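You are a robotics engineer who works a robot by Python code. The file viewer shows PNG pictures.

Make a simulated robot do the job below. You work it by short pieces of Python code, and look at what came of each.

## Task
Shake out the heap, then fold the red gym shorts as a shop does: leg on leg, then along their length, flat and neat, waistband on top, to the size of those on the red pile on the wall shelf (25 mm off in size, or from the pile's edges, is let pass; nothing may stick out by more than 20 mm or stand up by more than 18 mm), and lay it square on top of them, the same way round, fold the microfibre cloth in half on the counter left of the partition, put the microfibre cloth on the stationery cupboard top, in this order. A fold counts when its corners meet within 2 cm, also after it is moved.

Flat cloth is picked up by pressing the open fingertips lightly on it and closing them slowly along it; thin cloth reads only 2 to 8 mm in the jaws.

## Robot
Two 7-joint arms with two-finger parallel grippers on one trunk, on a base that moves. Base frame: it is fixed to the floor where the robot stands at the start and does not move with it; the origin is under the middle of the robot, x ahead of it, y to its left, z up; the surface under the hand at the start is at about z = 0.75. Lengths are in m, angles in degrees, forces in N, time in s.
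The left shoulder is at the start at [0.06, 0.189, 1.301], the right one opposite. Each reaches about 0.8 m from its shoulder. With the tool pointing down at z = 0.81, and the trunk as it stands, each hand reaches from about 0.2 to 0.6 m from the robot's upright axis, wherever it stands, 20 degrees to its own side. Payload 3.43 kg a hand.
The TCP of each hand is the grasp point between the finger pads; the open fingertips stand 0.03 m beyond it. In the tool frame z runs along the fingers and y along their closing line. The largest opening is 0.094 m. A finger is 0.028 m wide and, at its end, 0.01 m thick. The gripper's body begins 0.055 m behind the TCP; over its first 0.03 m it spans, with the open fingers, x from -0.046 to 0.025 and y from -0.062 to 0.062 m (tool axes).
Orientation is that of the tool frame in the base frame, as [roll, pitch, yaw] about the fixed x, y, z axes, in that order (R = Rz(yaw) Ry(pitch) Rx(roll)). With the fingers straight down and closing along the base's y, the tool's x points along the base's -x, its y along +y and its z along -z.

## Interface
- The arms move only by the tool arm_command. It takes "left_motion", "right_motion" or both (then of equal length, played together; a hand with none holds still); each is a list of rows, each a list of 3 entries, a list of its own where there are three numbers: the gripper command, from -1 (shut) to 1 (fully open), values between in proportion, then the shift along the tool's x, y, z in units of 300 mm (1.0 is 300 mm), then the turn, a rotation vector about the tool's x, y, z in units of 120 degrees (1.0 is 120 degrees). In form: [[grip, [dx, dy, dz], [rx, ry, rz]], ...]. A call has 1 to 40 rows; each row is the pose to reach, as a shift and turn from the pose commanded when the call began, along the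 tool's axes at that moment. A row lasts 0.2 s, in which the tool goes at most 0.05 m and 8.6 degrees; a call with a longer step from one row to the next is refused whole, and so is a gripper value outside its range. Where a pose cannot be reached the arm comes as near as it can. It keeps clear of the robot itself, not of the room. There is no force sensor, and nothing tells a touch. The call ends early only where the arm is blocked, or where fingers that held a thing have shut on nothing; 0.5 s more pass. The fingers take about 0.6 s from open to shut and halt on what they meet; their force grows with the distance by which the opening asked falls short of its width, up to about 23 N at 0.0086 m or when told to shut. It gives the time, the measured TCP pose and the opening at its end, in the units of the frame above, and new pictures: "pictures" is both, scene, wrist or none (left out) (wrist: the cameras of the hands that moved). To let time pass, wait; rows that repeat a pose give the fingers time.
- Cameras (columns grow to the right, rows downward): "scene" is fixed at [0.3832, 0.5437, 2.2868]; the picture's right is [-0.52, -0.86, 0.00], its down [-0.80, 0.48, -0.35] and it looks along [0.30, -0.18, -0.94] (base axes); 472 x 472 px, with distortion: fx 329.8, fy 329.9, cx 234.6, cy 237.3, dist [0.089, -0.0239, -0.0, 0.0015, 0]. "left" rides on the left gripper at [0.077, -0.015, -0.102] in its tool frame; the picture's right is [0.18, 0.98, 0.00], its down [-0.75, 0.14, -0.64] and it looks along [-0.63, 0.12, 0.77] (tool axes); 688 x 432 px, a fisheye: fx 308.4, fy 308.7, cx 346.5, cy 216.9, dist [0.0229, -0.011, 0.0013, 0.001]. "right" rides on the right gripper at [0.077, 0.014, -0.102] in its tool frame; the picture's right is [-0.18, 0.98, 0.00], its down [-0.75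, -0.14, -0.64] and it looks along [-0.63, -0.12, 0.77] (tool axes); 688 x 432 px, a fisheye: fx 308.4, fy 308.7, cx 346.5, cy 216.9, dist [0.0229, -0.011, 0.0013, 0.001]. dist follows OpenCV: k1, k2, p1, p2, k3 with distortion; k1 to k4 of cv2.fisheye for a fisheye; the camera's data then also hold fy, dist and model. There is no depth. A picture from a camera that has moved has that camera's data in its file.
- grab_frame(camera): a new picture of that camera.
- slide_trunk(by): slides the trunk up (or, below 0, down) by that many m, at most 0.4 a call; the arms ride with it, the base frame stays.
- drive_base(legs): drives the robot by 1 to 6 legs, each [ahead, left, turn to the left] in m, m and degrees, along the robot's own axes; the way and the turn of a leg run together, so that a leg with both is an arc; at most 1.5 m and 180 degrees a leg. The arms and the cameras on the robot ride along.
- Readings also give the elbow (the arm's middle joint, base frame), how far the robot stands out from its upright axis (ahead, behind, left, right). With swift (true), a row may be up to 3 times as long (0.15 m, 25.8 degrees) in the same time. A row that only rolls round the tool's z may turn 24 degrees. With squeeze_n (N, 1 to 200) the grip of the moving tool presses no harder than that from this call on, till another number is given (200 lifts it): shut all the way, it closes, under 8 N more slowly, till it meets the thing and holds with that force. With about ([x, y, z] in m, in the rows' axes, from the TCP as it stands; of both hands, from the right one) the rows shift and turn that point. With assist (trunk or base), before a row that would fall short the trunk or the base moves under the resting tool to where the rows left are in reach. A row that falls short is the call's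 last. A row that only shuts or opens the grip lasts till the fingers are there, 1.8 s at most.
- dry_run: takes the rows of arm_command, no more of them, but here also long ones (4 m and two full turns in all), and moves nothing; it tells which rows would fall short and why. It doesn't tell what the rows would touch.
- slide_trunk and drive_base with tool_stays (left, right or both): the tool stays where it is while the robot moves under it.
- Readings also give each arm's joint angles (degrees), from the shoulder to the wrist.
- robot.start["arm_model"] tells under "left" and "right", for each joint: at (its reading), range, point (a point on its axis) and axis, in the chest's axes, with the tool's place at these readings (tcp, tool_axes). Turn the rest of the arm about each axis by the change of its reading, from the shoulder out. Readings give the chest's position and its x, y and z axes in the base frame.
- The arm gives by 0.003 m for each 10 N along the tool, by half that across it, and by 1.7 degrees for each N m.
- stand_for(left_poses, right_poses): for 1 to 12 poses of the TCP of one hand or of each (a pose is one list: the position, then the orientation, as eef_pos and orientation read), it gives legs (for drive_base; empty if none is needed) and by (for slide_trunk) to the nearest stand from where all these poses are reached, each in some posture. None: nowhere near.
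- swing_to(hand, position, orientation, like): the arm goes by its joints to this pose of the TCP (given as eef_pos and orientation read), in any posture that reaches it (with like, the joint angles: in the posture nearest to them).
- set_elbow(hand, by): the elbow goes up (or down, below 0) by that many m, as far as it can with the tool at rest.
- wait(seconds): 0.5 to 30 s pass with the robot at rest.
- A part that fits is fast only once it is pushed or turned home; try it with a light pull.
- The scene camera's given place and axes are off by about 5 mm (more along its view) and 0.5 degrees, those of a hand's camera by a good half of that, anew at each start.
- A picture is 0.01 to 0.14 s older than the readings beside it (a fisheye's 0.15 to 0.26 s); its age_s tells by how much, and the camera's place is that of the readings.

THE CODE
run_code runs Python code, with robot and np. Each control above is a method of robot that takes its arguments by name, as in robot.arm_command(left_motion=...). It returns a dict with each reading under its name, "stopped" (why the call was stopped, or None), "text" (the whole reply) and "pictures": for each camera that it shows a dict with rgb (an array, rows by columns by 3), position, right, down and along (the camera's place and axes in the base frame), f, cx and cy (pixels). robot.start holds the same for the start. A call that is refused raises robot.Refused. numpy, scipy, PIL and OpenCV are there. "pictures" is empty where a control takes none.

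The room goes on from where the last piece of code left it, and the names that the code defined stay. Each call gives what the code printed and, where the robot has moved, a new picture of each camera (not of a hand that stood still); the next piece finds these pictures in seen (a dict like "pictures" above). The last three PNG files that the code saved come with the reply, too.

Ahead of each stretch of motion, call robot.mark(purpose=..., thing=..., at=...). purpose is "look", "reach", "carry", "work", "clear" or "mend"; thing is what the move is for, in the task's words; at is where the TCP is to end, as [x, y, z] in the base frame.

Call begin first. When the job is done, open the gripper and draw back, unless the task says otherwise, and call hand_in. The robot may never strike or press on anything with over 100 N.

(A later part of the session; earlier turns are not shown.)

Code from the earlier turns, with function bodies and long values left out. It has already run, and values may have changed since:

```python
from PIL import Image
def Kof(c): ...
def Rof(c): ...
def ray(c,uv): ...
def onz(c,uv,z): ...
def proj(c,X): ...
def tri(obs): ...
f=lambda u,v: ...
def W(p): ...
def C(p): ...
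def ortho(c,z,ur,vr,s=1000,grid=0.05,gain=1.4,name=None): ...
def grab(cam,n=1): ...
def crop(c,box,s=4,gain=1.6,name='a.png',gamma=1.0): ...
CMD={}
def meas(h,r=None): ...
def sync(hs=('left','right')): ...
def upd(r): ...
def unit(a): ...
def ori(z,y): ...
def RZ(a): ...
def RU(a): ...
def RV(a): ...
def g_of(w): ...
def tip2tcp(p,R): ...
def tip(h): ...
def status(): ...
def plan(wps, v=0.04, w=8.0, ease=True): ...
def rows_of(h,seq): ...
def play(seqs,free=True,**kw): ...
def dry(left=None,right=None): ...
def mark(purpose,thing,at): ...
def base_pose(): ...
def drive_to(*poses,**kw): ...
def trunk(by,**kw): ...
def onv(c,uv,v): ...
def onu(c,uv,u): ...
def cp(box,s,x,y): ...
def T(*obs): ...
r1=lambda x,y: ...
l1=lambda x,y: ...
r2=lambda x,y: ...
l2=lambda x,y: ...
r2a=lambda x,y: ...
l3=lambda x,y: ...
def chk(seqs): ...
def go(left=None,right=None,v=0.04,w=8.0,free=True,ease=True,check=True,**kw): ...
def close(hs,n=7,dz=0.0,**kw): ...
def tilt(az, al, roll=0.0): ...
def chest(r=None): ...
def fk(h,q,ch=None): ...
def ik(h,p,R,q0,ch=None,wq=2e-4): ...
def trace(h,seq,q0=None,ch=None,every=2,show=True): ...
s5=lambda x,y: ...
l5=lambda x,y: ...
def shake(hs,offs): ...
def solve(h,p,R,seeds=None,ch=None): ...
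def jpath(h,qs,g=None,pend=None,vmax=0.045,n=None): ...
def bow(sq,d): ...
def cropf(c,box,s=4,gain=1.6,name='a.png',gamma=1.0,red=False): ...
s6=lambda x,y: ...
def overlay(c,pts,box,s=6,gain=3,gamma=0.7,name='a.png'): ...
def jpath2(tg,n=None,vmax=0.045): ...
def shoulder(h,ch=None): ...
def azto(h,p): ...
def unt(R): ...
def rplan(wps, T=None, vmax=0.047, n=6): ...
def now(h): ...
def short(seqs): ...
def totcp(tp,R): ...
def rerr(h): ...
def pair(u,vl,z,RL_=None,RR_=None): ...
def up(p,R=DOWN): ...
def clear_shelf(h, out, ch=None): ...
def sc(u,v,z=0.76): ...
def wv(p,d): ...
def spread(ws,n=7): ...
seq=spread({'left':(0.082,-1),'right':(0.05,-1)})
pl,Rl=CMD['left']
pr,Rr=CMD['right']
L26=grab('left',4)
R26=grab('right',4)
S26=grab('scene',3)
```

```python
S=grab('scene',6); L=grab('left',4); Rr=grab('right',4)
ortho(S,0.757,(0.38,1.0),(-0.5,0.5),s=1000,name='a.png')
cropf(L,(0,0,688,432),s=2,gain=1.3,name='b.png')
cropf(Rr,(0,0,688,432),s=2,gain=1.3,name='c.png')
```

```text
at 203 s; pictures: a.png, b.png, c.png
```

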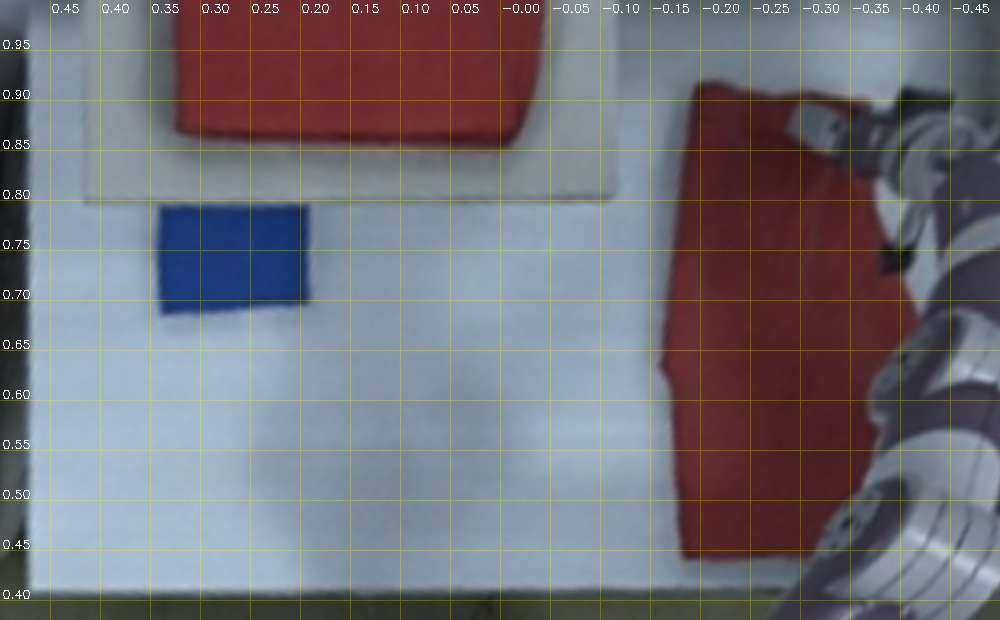

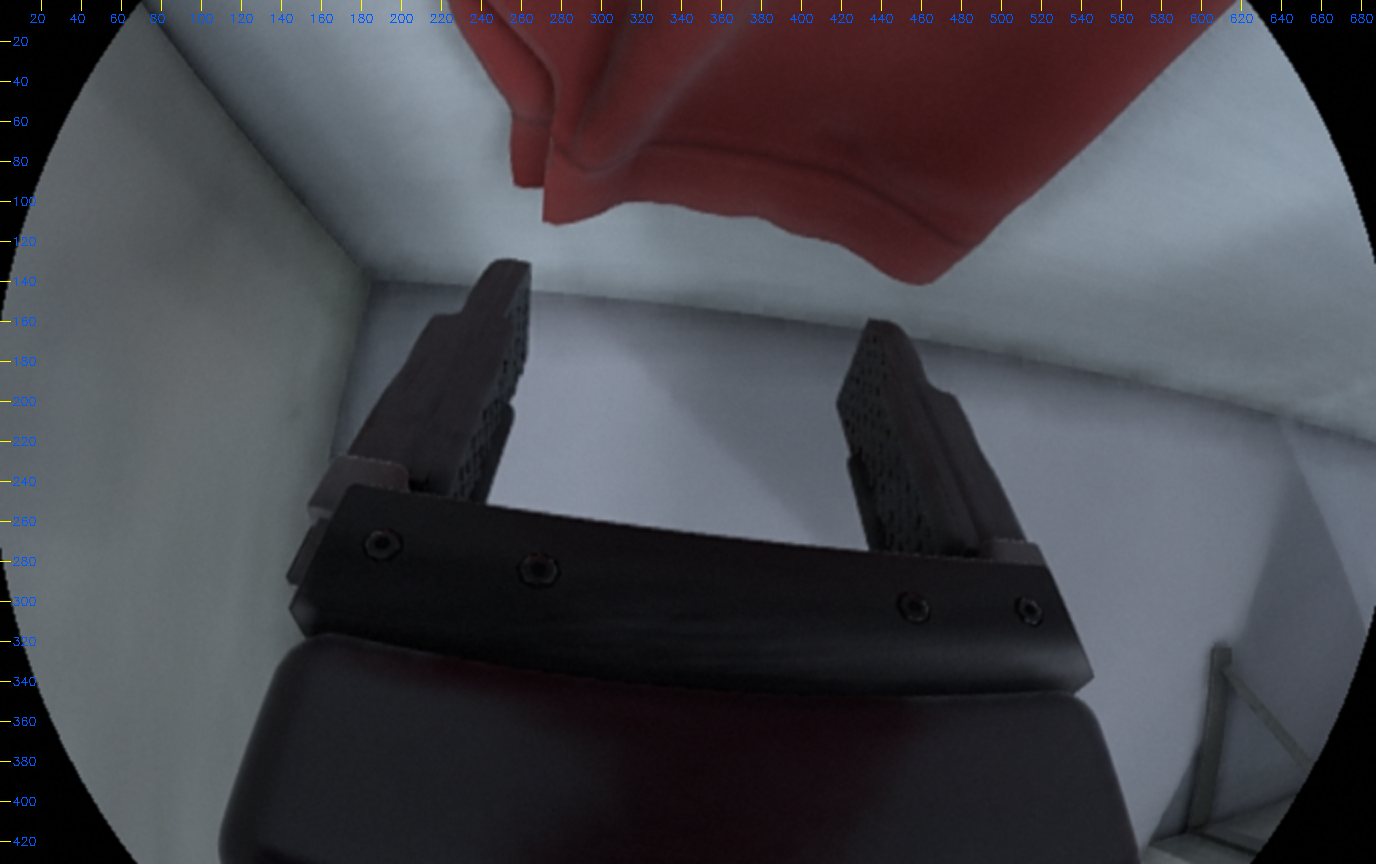

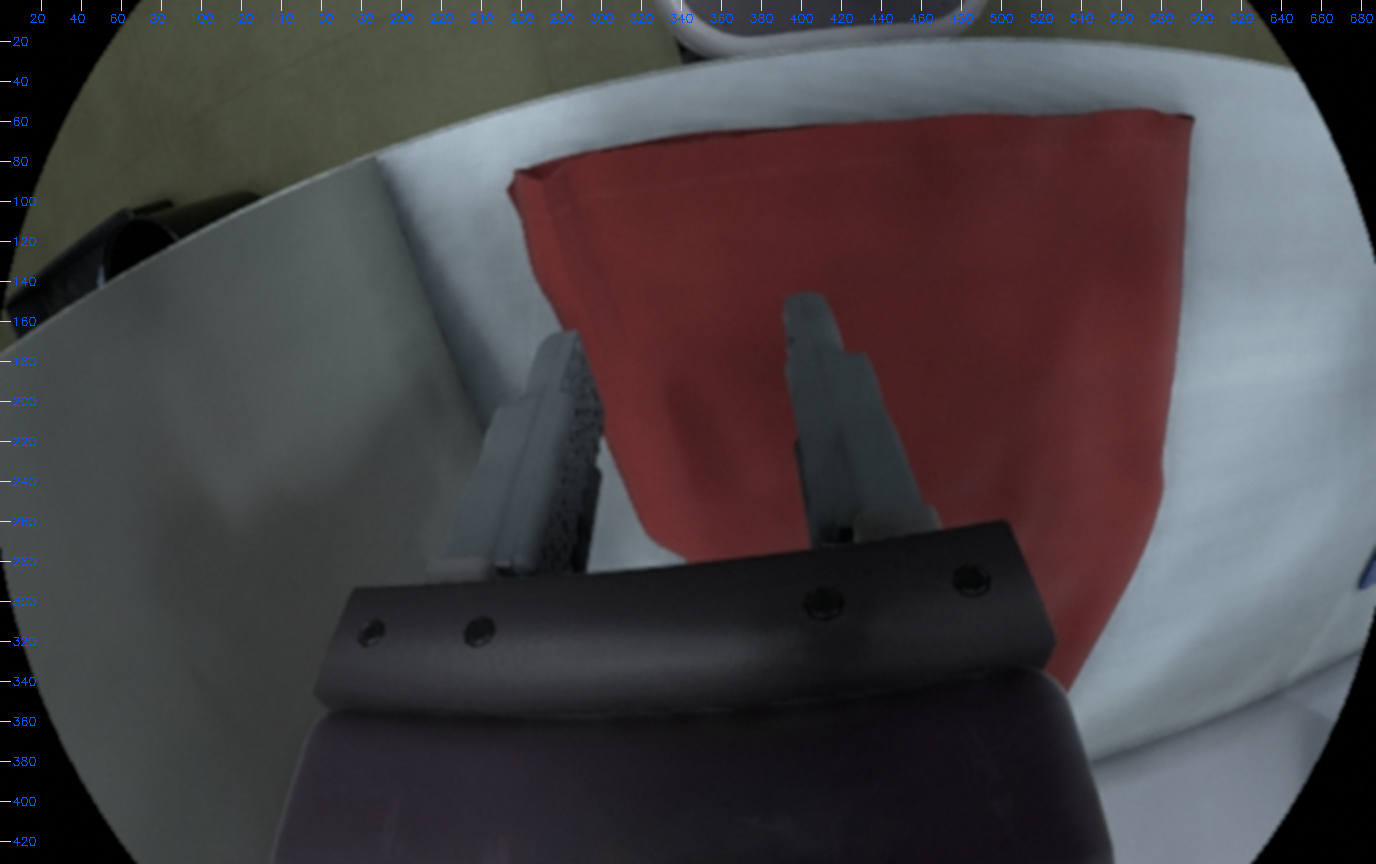

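```python
for z in (0.757,0.765,0.775,0.785):
    print(z,'upper',C(onz(L,(272,110),z)).round(3),'lower',C(onz(L,(257,92),z)).round(3),'fold corner',C(onz(L,(462,141),z)).round(3))
cropf(L,(200,0,500,160),s=4,gain=2.0,name='a.png')
ortho(L,0.76,(0.70,0.98),(-0.45,-0.12),s=2500,grid=0.02,gain=1.8,name='b.png')
ortho(S,1.10,(0.62,1.05),(0.0,0.5),s=2000,grid=0.05,gain=1.6,name='c.png');
```

```text
0.757 upper [[ 0.935 -0.351  0.757]] lower [[ 0.908 -0.36   0.757]] fold corner [[ 0.945 -0.174  0.757]]
0.765 upper [[ 0.922 -0.347  0.765]] lower [[ 0.897 -0.355  0.765]] fold corner [[ 0.932 -0.18   0.765]]
0.775 upper [[ 0.907 -0.342  0.775]] lower [[ 0.884 -0.35   0.775]] fold corner [[ 0.916 -0.187  0.775]]
0.785 upper [[ 0.891 -0.337  0.785]] lower [[ 0.87  -0.344  0.785]] fold corner [[ 0.9   -0.194  0.785]]
at 203 s; pictures: a.png, b.png, c.png
```

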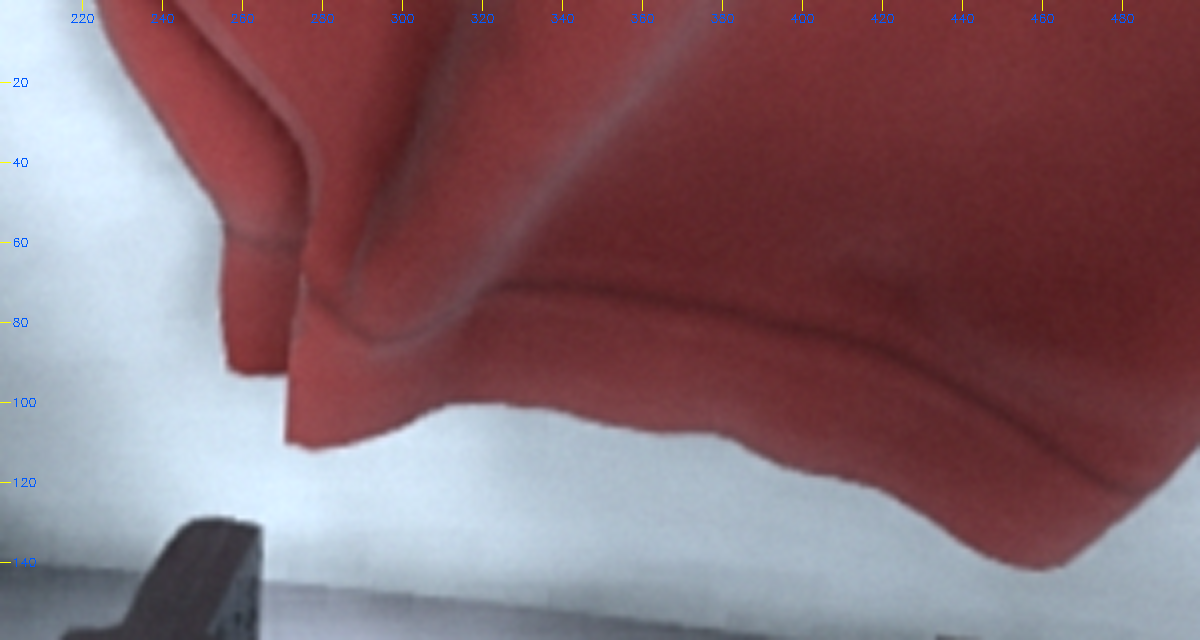

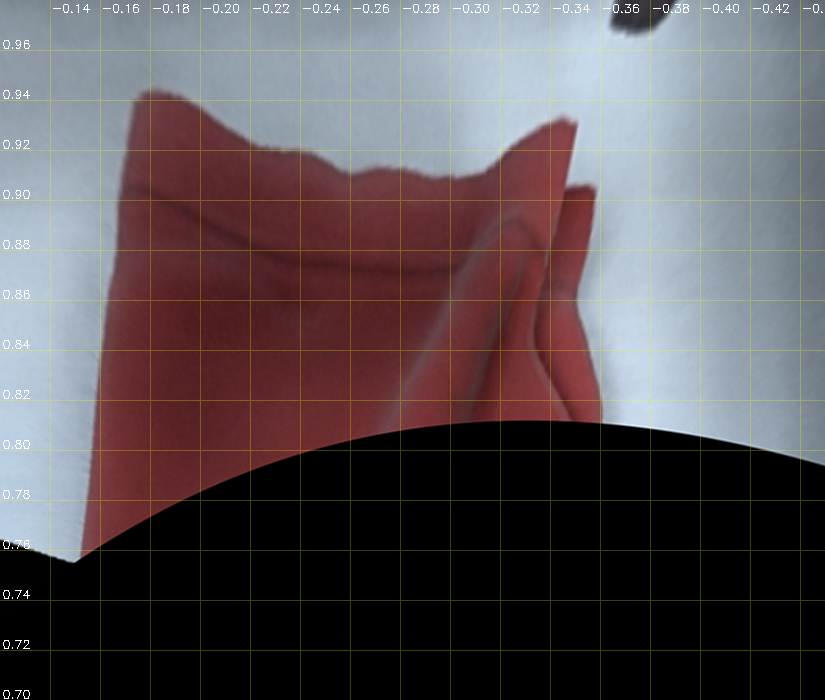

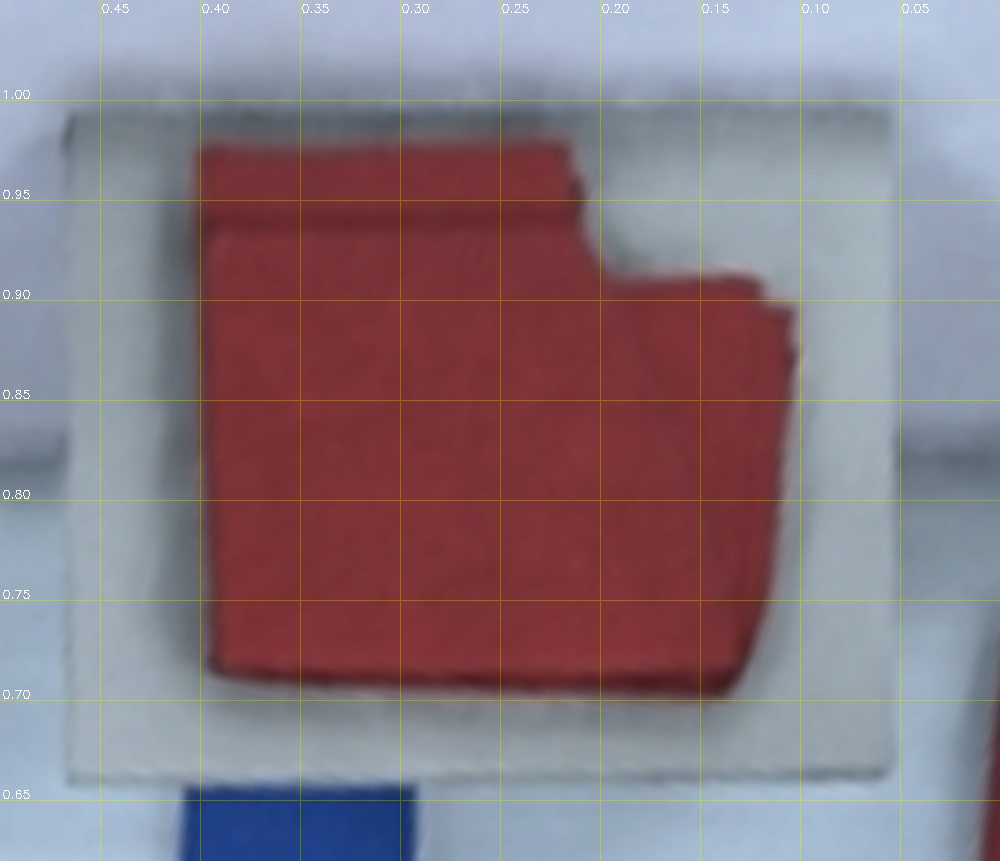

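```python
for h in ('left','right'):
    print(h,[j['range'] for j in robot.start['arm_model'][h]['joints']] if 'joints' in robot.start['arm_model'][h] else robot.start['arm_model'][h])
ortho(Rr,0.755,(0.40,0.76),(-0.49,-0.08),s=2500,grid=0.02,gain=1.8,name='a.png');
```

```text
left {'at': [-33.45, 34.02, 15.62, 130.09, -26.96, -0.09, 60.45], 'range': [[-129.0, 129.0], [-18.0, 155.0], [-26.0, 95.0], [2.0, 147.0], [-164.0, 164.0], [-115.0, 55.0], [-172.0, 172.0]], 'point': [[0.0586, 0.1898, -0.0997], [0.0585, 0.1899, 0.0003], [0.1325, 0.1411, 0.132], [0.2521, 0.062, 0.2086], [0.2815, 0.0426, 0.1223], [0.2824, 0.042, -0.0616], [0.2828, 0.0416, -0.1316]], 'axis': [[-0.0011, 0.0008, 1.0], [0.5513, 0.8343, -0.0001], [0.5513, 0.8343, -0.0001], [0.5513, 0.8343, -0.0001], [-0.0051, 0.0035, 1.0], [0.8696, 0.4938, 0.0027], [-0.0059, 0.0049, 1.0]], 'slides': [False, False, False, False, False, False, False], 'tcp': [0.2836, 0.041, -0.2666], 'tool_axes': [[-1.0, -0.0006, -0.0059], [-0.0006, 1.0, -0.0049], [0.0059, -0.0049, -1.0]]}
right {'at': [18.75, 8.06, 46.88, 112.98, -0.06, 12.67, -18.76], 'range': [[-129.0, 129.0], [-18.0, 155.0], [-26.0, 95.0], [2.0, 147.0], [-164.0, 164.0], [-115.0, 55.0], [-172.0, 172.0]], 'point': [[0.0586, -0.1878, -0.0994], [0.0585, -0.1878, 0.0006], [0.0794, -0.1948, 0.1578], [0.2213, -0.2429, 0.2208], [0.2706, -0.2597, 0.1435], [0.3073, -0.2722, -0.0363], [0.3066, -0.2721, -0.1063]], 'axis': [[0.0011, -0.0008, -1.0], [0.3215, 0.9469, -0.0004], [0.3215, 0.9469, -0.0004], [0.3215, 0.9469, -0.0004], [0.1992, -0.0681, -0.9776], [0.3205, 0.9473, -0.0006], [-0.0088, 0.0023, -1.0]], 'slides': [False, False, False, False, False, False, False], 'tcp': [0.3055, -0.2717, -0.2413], 'tool_axes': [[-1.0, -0.0012, 0.0088], [-0.0012, 1.0, 0.0023], [-0.0088, 0.0023,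 -1.0]]}
at 203 s; pictures: a.png
```

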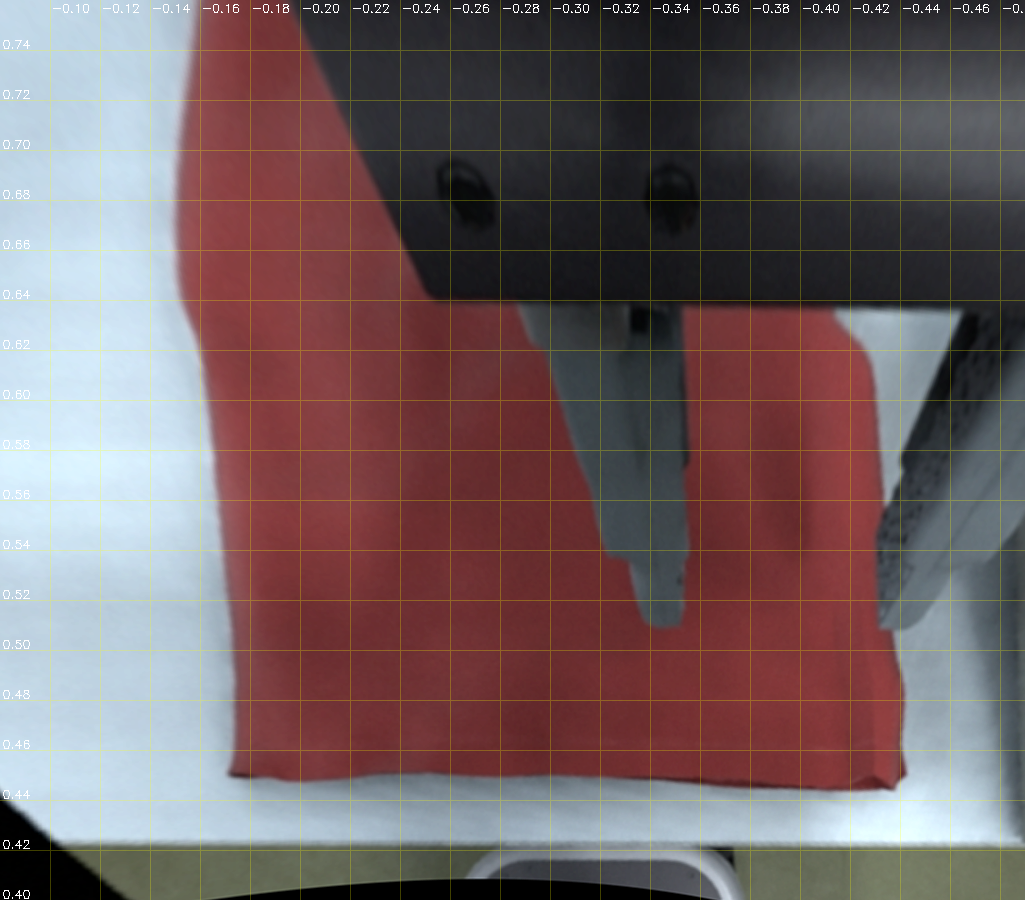

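```python
RP=tilt(0,0,90)
print(RP.round(2))
pl=np.array([0.646,-0.19,0.80]); pr=np.array([0.643,-0.375,0.80])
for h,p in (('left',pl),('right',pr)):
    print(h,[q.round(0) for q in solve(h,up(p,RP),RP)])
g0=g_of(0.056)
s=plan({'left':[(up((0.74,-0.21,0.85),tilt(-15,15,45)),tilt(-15,15,45),None),(up(pl,RP),RP,g0)],
        'right':[(up((0.56,-0.372,0.835),tilt(0,0,45)),tilt(0,0,45),None),(up(pr,RP),RP,g0)]})
print(len(s['left']),short(s))
for h in s: o=trace(h,s[h],every=3)
```

```text
[[-0.  1.  0.]
 [ 1.  0.  0.]
 [ 0.  0. -1.]]
left [array([-24.,  31.,  58.,  55.,  -0.,  36., -66.])]
right [array([-3., 41., 26., 92.,  0., 20., 93.])]
14 []
0 [-28.  52.  44.  31. -33.  22.  47.] err 0.000 0.0 elb [ 0.5  -0.15  1.18] wr [ 0.71 -0.26  1.04]
3 [-24.  43.  41.  51. -14.  19.   4.] err 0.000 0.0 elb [ 0.5  -0.13  1.23] wr [ 0.7  -0.21  1.06]
6 [-22.  38.  41.  59.  -4.  25. -28.] err 0.000 0.0 elb [ 0.49 -0.12  1.25] wr [ 0.68 -0.19  1.07]
9 [-22.  35.  42.  64.  -0.  30. -50.] err 0.000 0.0 elb [ 0.49 -0.11  1.26] wr [ 0.67 -0.19  1.07]
12 [-23.  36.  45.  66.   0.  32. -65.] err 0.000 0.0 elb [ 0.49 -0.12  1.25] wr [ 0.65 -0.19  1.04]
13 [-24.  37.  45.  66.  -0.  32. -66.] err 0.000 0.0 elb [ 0.49 -0.12  1.25] wr [ 0.65 -0.19  1.04]
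0 [ -3.  22.  36. 118.   4.  10.   1.] err 0.000 0.0 elb [ 0.47 -0.38  1.33] wr [ 0.52 -0.38  1.06]
3 [ -3.  23.  33. 117.   6.  10.  18.] err 0.000 0.0 elb [ 0.47 -0.38  1.33] wr [ 0.53 -0.38  1.07]
6 [ -4.  26.  30. 114.   2.  10.  42.] err 0.000 0.0 elb [ 0.47 -0.38  1.33] wr [ 0.55 -0.37  1.07]
9 [ -4.  32.  28. 106.  -0.  14.  67.] err 0.000 0.0 elb [ 0.49 -0.38  1.32] wr [ 0.59 -0.37  1.06]
12 [-3. 41. 25. 95. -0. 19. 90.] err 0.000 0.0 elb [ 0.52 -0.38  1.28] wr [ 0.64 -0.37  1.04]
13 [-3. 42. 24. 94. -0. 20. 93.] err 0.000 0.0 elb [ 0.52 -0.38  1.28] wr [ 0.64 -0.37  1.04]
at 203 s; pictures: scene
```

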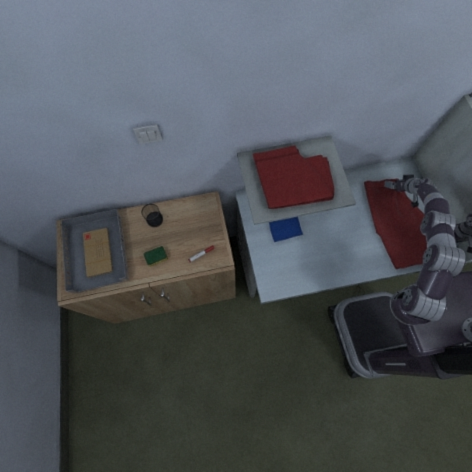

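```python
mark('reach','red gym shorts',up((0.646,-0.19,0.755),RP))
r=play(s); status()
S=grab('scene',4); L=grab('left',4); Rr=grab('right',4)
ortho(S,0.757,(0.38,1.0),(-0.5,0.0),s=1500,name='a.png')
o1=ortho(L,0.758,(0.42,0.96),(-0.49,-0.08),s=1600,grid=0.05,gain=1.8)
o2=ortho(Rr,0.755,(0.42,0.96),(-0.49,-0.08),s=1600,grid=0.05,gain=1.8)
Image.fromarray(np.hstack([o1,o2])).save('b.png')
```

```text
t 206.6 stopped None base [ 0.192  -0.2055] 0.1 chest z 1.1294
  left tcp [ 0.646  -0.1894  0.8303] tip [ 0.6458 -0.1894  0.8003] z [-0.01  0.   -1.  ] y [ 1.   -0.   -0.01] w 0.0551 err [0. 0. 0.] 
      q [-23.7, 37.9, 41.2, 69.9, 0.0, 31.2, -66.5] elb [ 0.49  -0.121  1.251]
  right tcp [ 0.6428 -0.3746  0.8299] tip [ 0.6427 -0.3747  0.7999] z [-0. -0. -1.] y [ 1. -0. -0.] w 0.0562 err [0. 0. 0.] 
      q [-3.1, 41.8, 24.8, 93.5, -0.6, 19.9, 93.7] elb [ 0.517 -0.38   1.279]
at 207 s; pictures: scene, right, left, a.png, b.png
```

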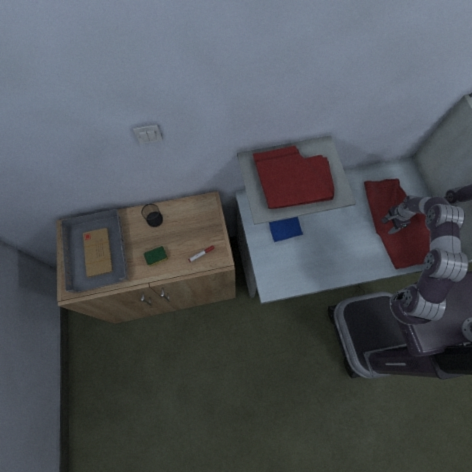

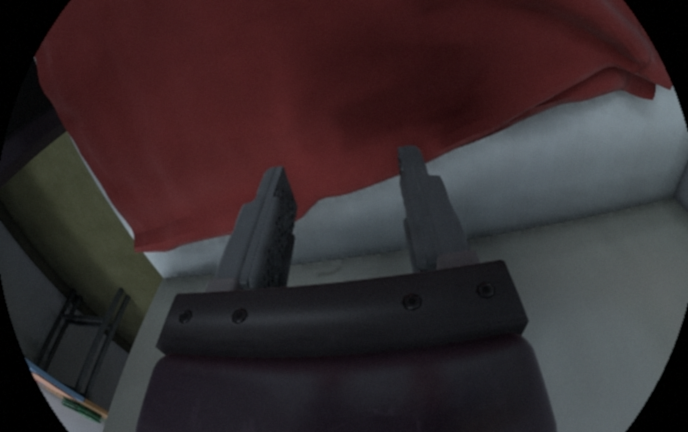

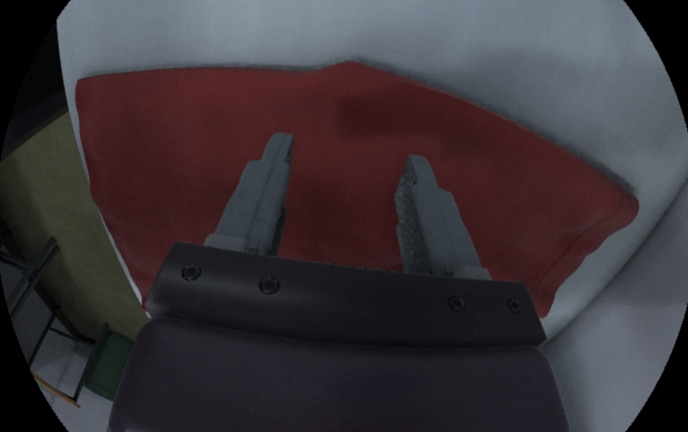

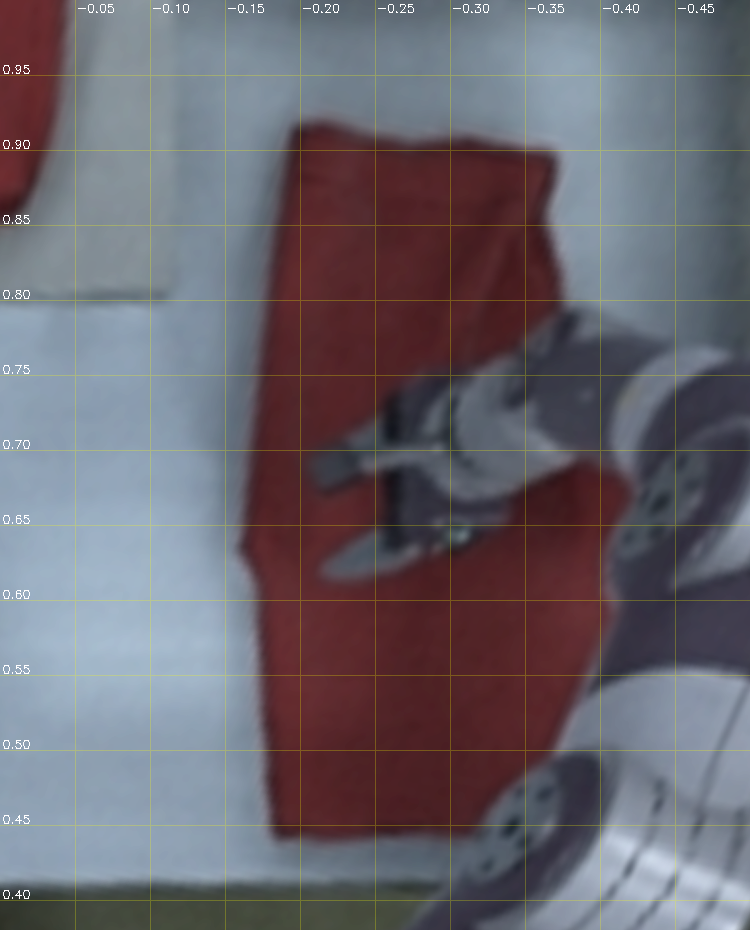

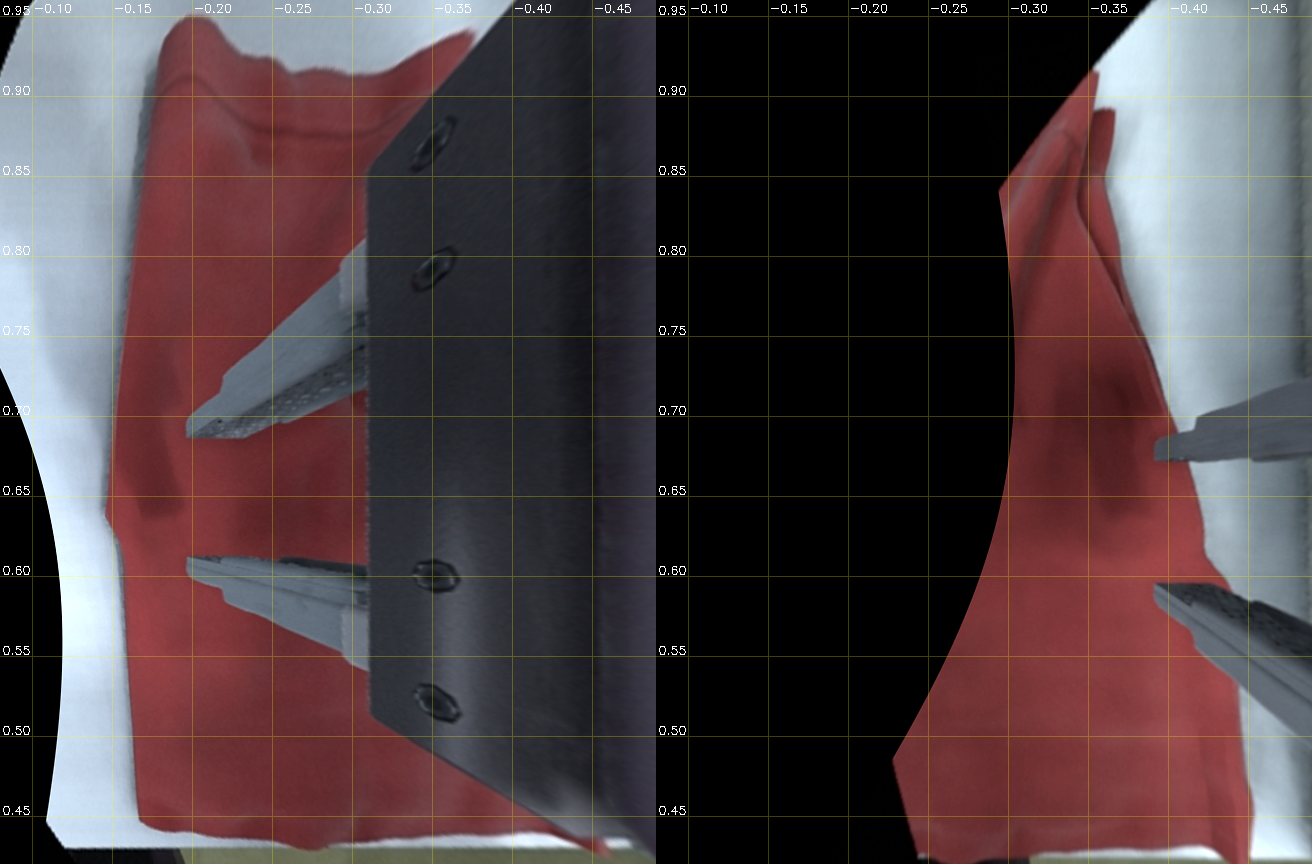

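```python
pl=np.array([0.646,-0.186,0.7555]); pr=np.array([0.643,-0.377,0.7505])
r=go(left=[(up(pl,RP),RP,None)],right=[(up(pr,RP),RP,None)],v=0.012,free=False)
for h in ('left','right'): print(h,tip(h),rerr(h))
```

```text
left [ 0.6463 -0.1863  0.7568] (array([ 0.0001, -0.0003,  0.0013]), array([-0. , -0.2, -0.1]))
right [ 0.6424 -0.3768  0.7519] (array([-0.0006,  0.0001,  0.0014]), array([ 0.2, -0.1,  0.1]))
at 208 s; pictures: scene, right, left
```

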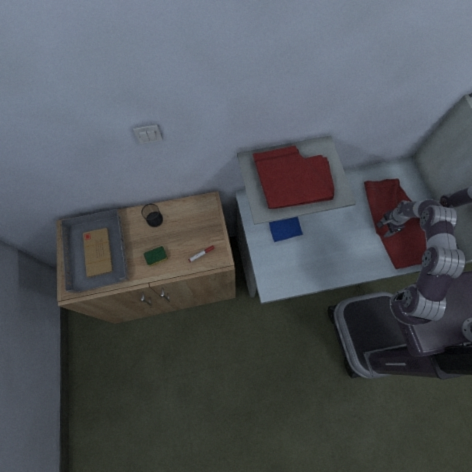

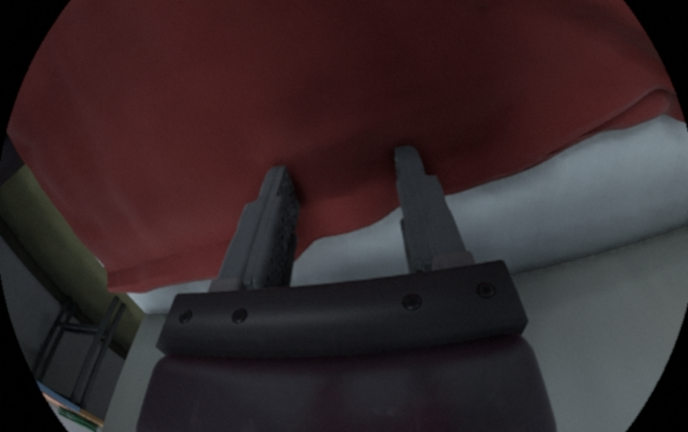

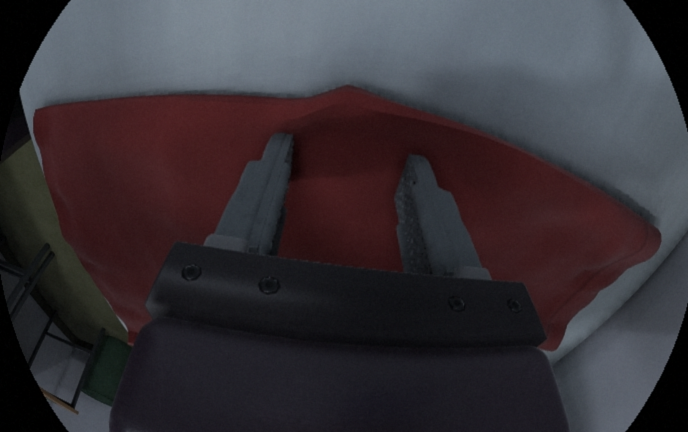

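```python
mark('work','red gym shorts',up(pl,RP))
r=close(['left','right'],n=10); status()
L=grab('left',4); Rr=grab('right',4)
cropf(L,(150,30,560,300),s=3,gain=2.2,name='a.png'); cropf(Rr,(150,30,560,300),s=3,gain=2.2,name='b.png')
```

```text
t 217.1 stopped None base [ 0.192  -0.2055] 0.1 chest z 1.1294
  left tcp [ 0.6458 -0.1863  0.7871] tip [ 0.646  -0.1863  0.7571] z [ 0.01 -0.   -1.  ] y [ 1.   -0.    0.01] w 0.0106 err [-0.0002 -0.0003  0.0016] 
      q [-23.4, 44.5, 42.1, 66.3, -0.3, 26.8, -66.4] elb [ 0.501 -0.125  1.218]
  right tcp [ 0.6438 -0.3762  0.7824] tip [ 0.6439 -0.3761  0.7524] z [ 0.  0. -1.] y [1. 0. 0.] w 0.008 err [0.0008 0.0008 0.0019] 
      q [-2.6, 49.2, 26.4, 88.6, 0.6, 15.5, 92.1] elb [ 0.535 -0.381  1.239]
at 218 s; pictures: scene, right, left, a.png, b.png
```

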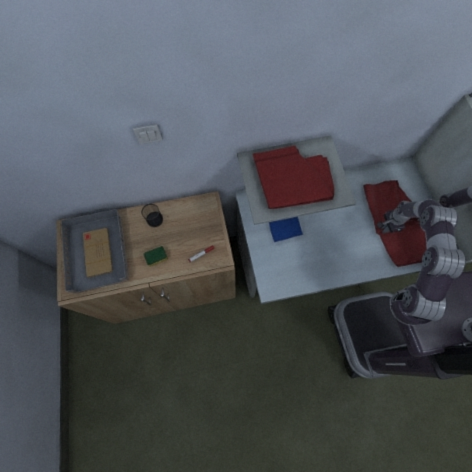

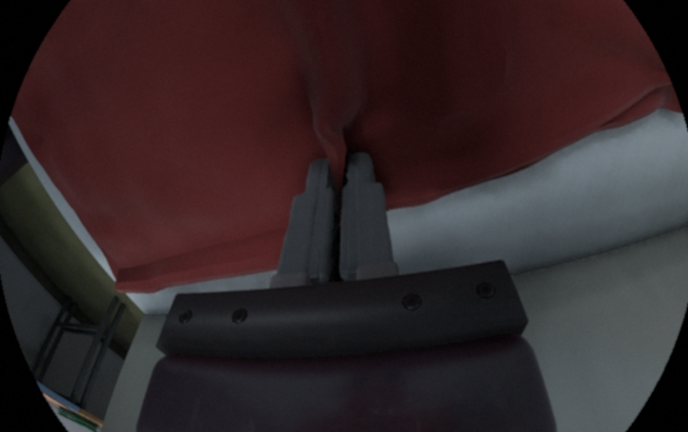

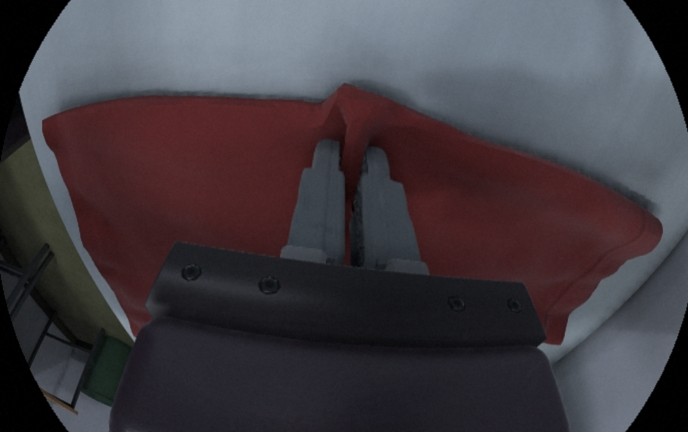

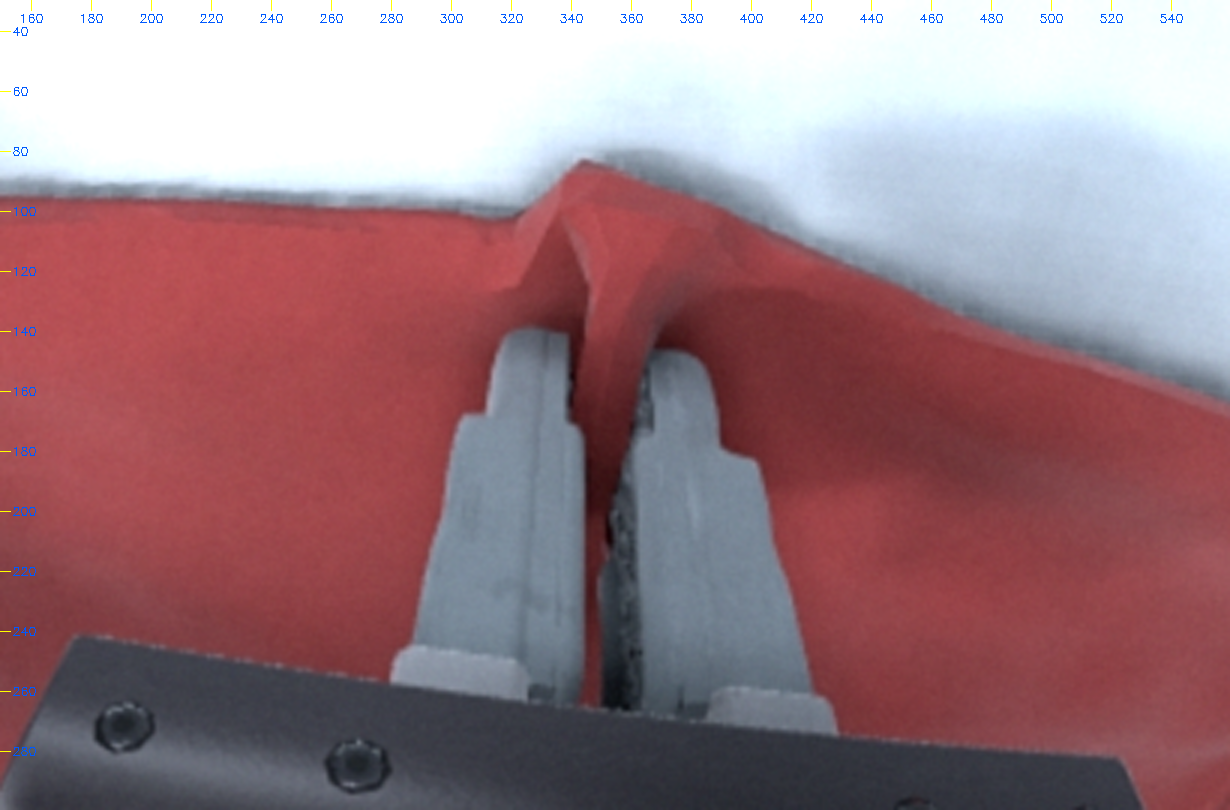

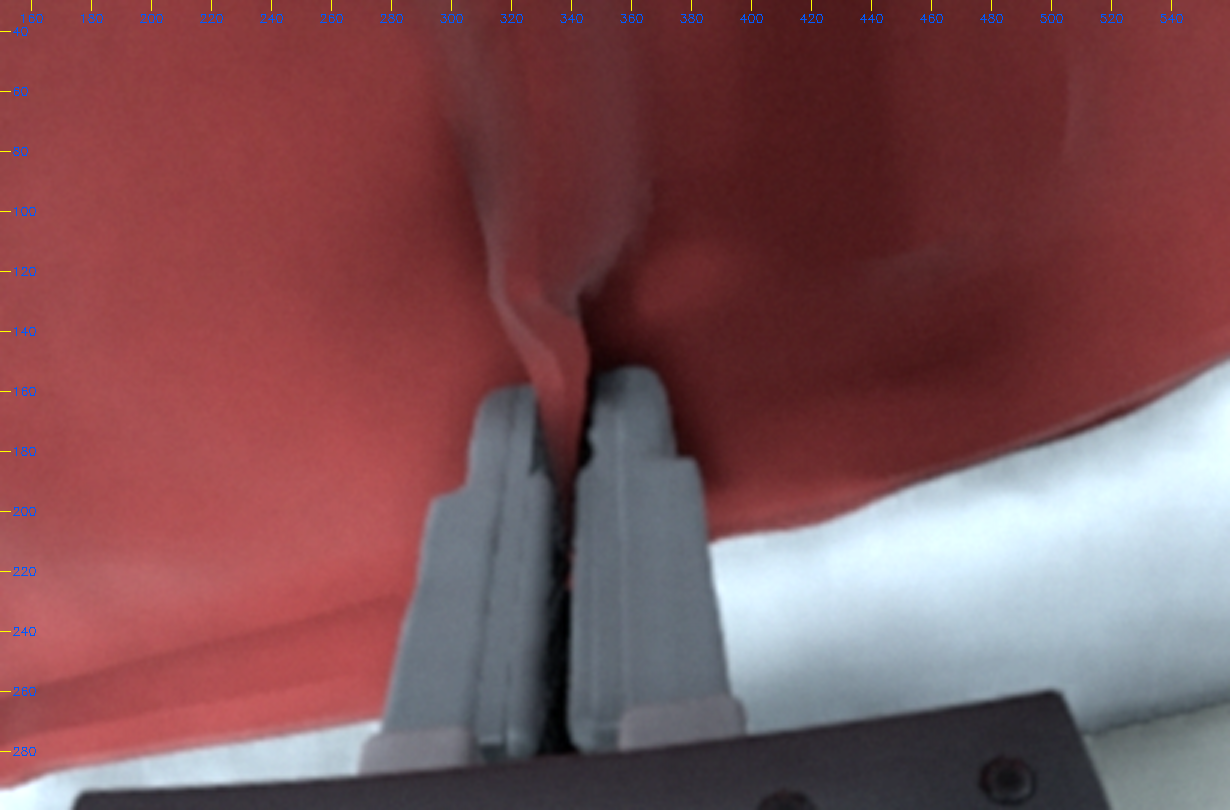

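```python
mark('work','red gym shorts',(0.645,-0.186,1.07))
r=go(left=[(up(pl+[0,0.003,0.07],RP),RP,None)],right=[(up(pr+[0,0,0.07],RP),RP,None)],v=0.02); status()
L=grab('left',4); Rr=grab('right',4)
cropf(L,(0,0,688,432),s=2,gain=1.8,name='a.png'); cropf(Rr,(0,0,688,432),s=2,gain=1.8,name='b.png')
```

```text
t 219.1 stopped None base [ 0.192  -0.2055] 0.1 chest z 1.1294
  left tcp [ 0.6456 -0.1831  0.8562] tip [ 0.6458 -0.1831  0.8262] z [ 0. -0. -1.] y [ 1. -0.  0.] w 0.0106 err [0. 0. 0.] 
      q [-23.0, 33.3, 41.0, 73.2, -0.2, 32.1, -67.0] elb [ 0.482 -0.115  1.272]
  right tcp [ 0.6428 -0.3773  0.8505] tip [ 0.6429 -0.3771  0.8205] z [ 0.    0.01 -1.  ] y [1. 0. 0.] w 0.0042 err [0. 0. 0.] 
      q [-2.5, 38.4, 24.6, 95.2, 0.6, 21.5, 92.0] elb [ 0.508 -0.383  1.295]
at 219 s; pictures: scene, right, left, a.png, b.png
```

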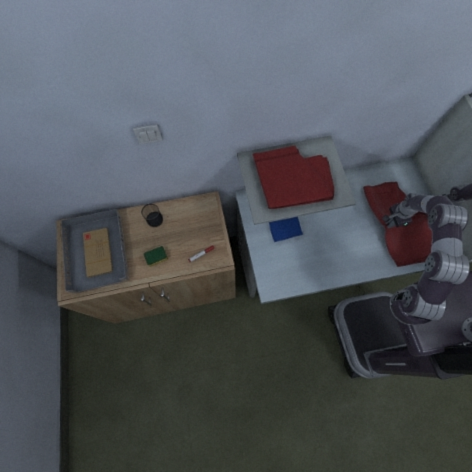

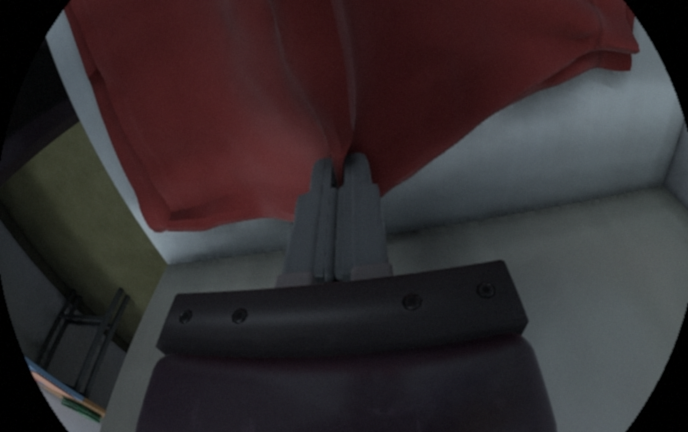

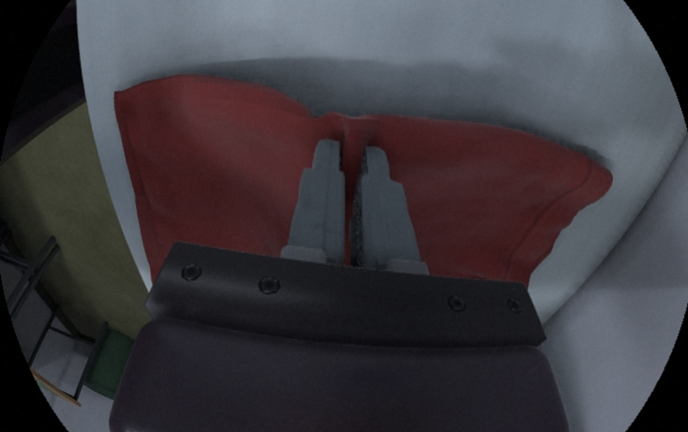

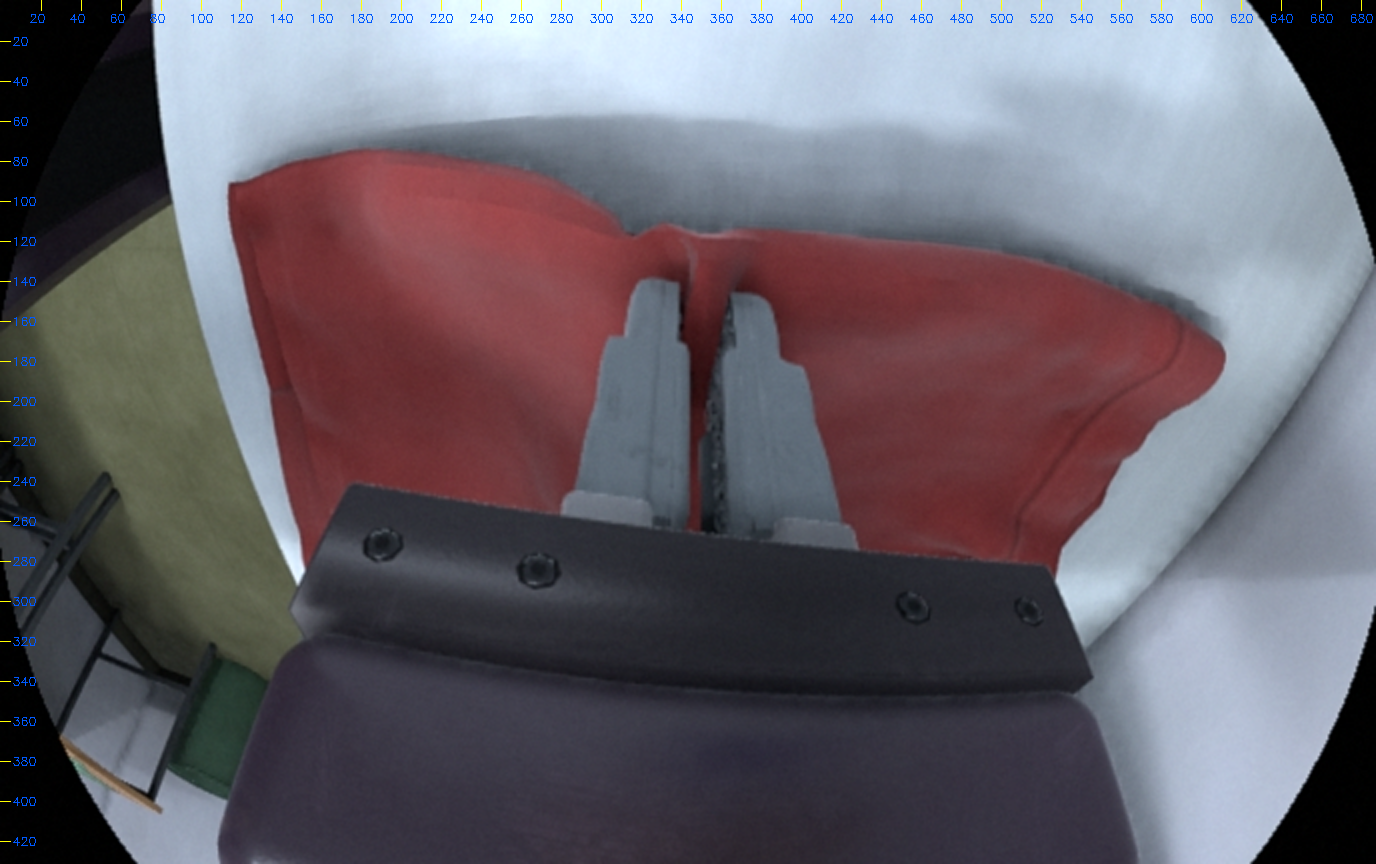

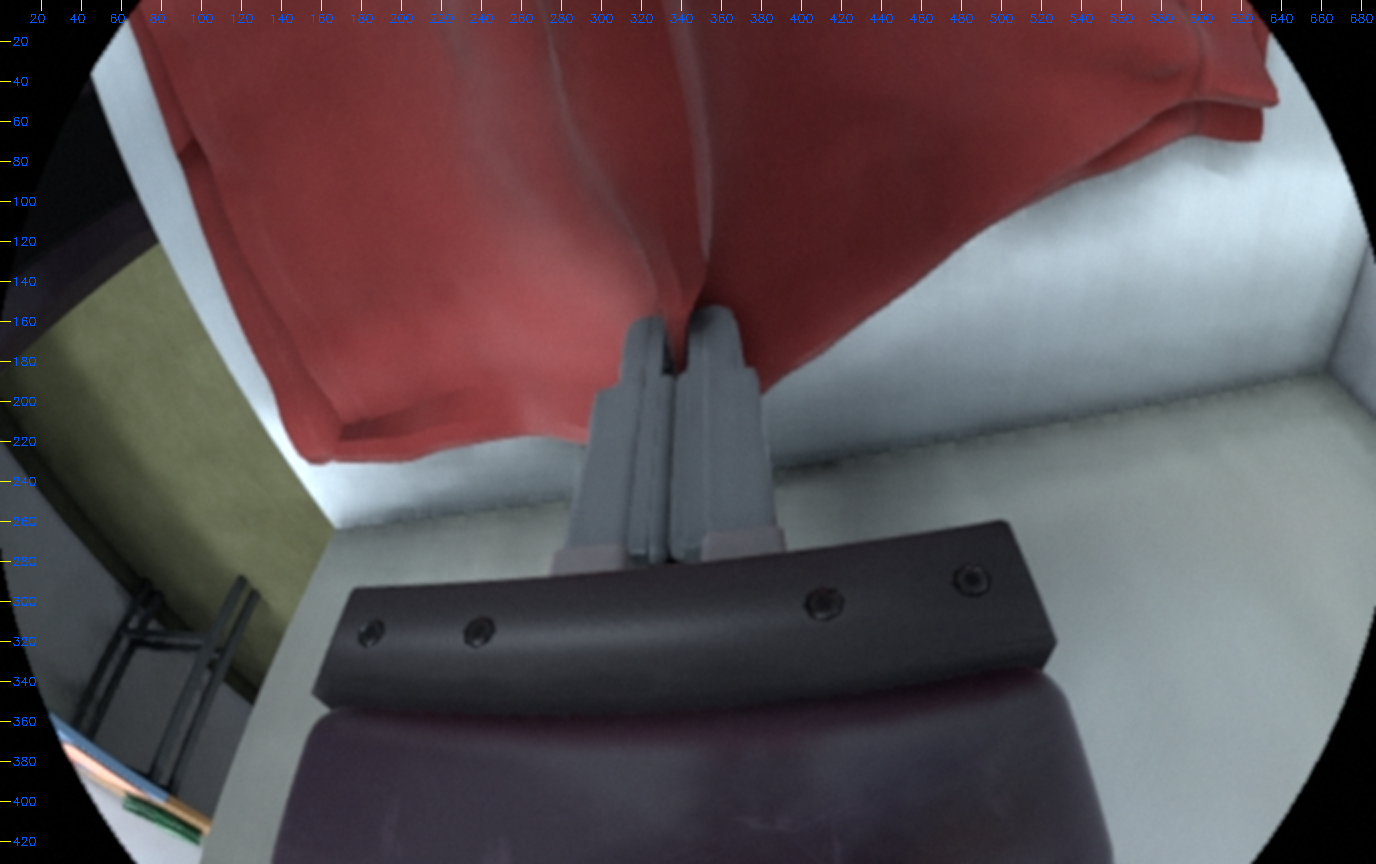

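```python
mark('mend','red gym shorts',up(pr,RP))
r=go(left=[(up(pl+[0,0,0.015],RP),RP,None)],right=[(up(pr+[0,0,0.022],RP),RP,None)],v=0.02)
r=go(right=[(up(pr+[0,0,0.021],RP),RP,g_of(0.04)),(up(pr+[0,0,0.02],RP),RP,g_of(0.08)),(up(pr+[0,0,0.018],RP),RP,g_of(0.08))],v=0.001)
status()
Rr=grab('right',4); cropf(Rr,(0,0,688,432),s=2,gain=1.8,name='b.png')
```

```text
t 221.4 stopped None base [ 0.192  -0.2055] 0.1 chest z 1.1294
  left tcp [ 0.6455 -0.1862  0.8009] tip [ 0.6455 -0.1862  0.7709] z [-0.  0. -1.] y [ 1.  0. -0.] w 0.0106 err [-0.0001 -0.0001  0.001 ] 
      q [-23.4, 42.3, 41.7, 68.0, -0.3, 28.0, -66.2] elb [ 0.498 -0.124  1.229]
  right tcp [ 0.6431 -0.3766  0.798 ] tip [ 0.6432 -0.3767  0.768 ] z [ 0. -0. -1.] y [ 1.   -0.01  0.  ] w 0.0798 err [0. 0. 0.] 
      q [-2.8, 46.3, 26.5, 90.2, -0.7, 16.8, 93.9] elb [ 0.529 -0.381  1.253]
at 221 s; pictures: scene, right, left, b.png
```

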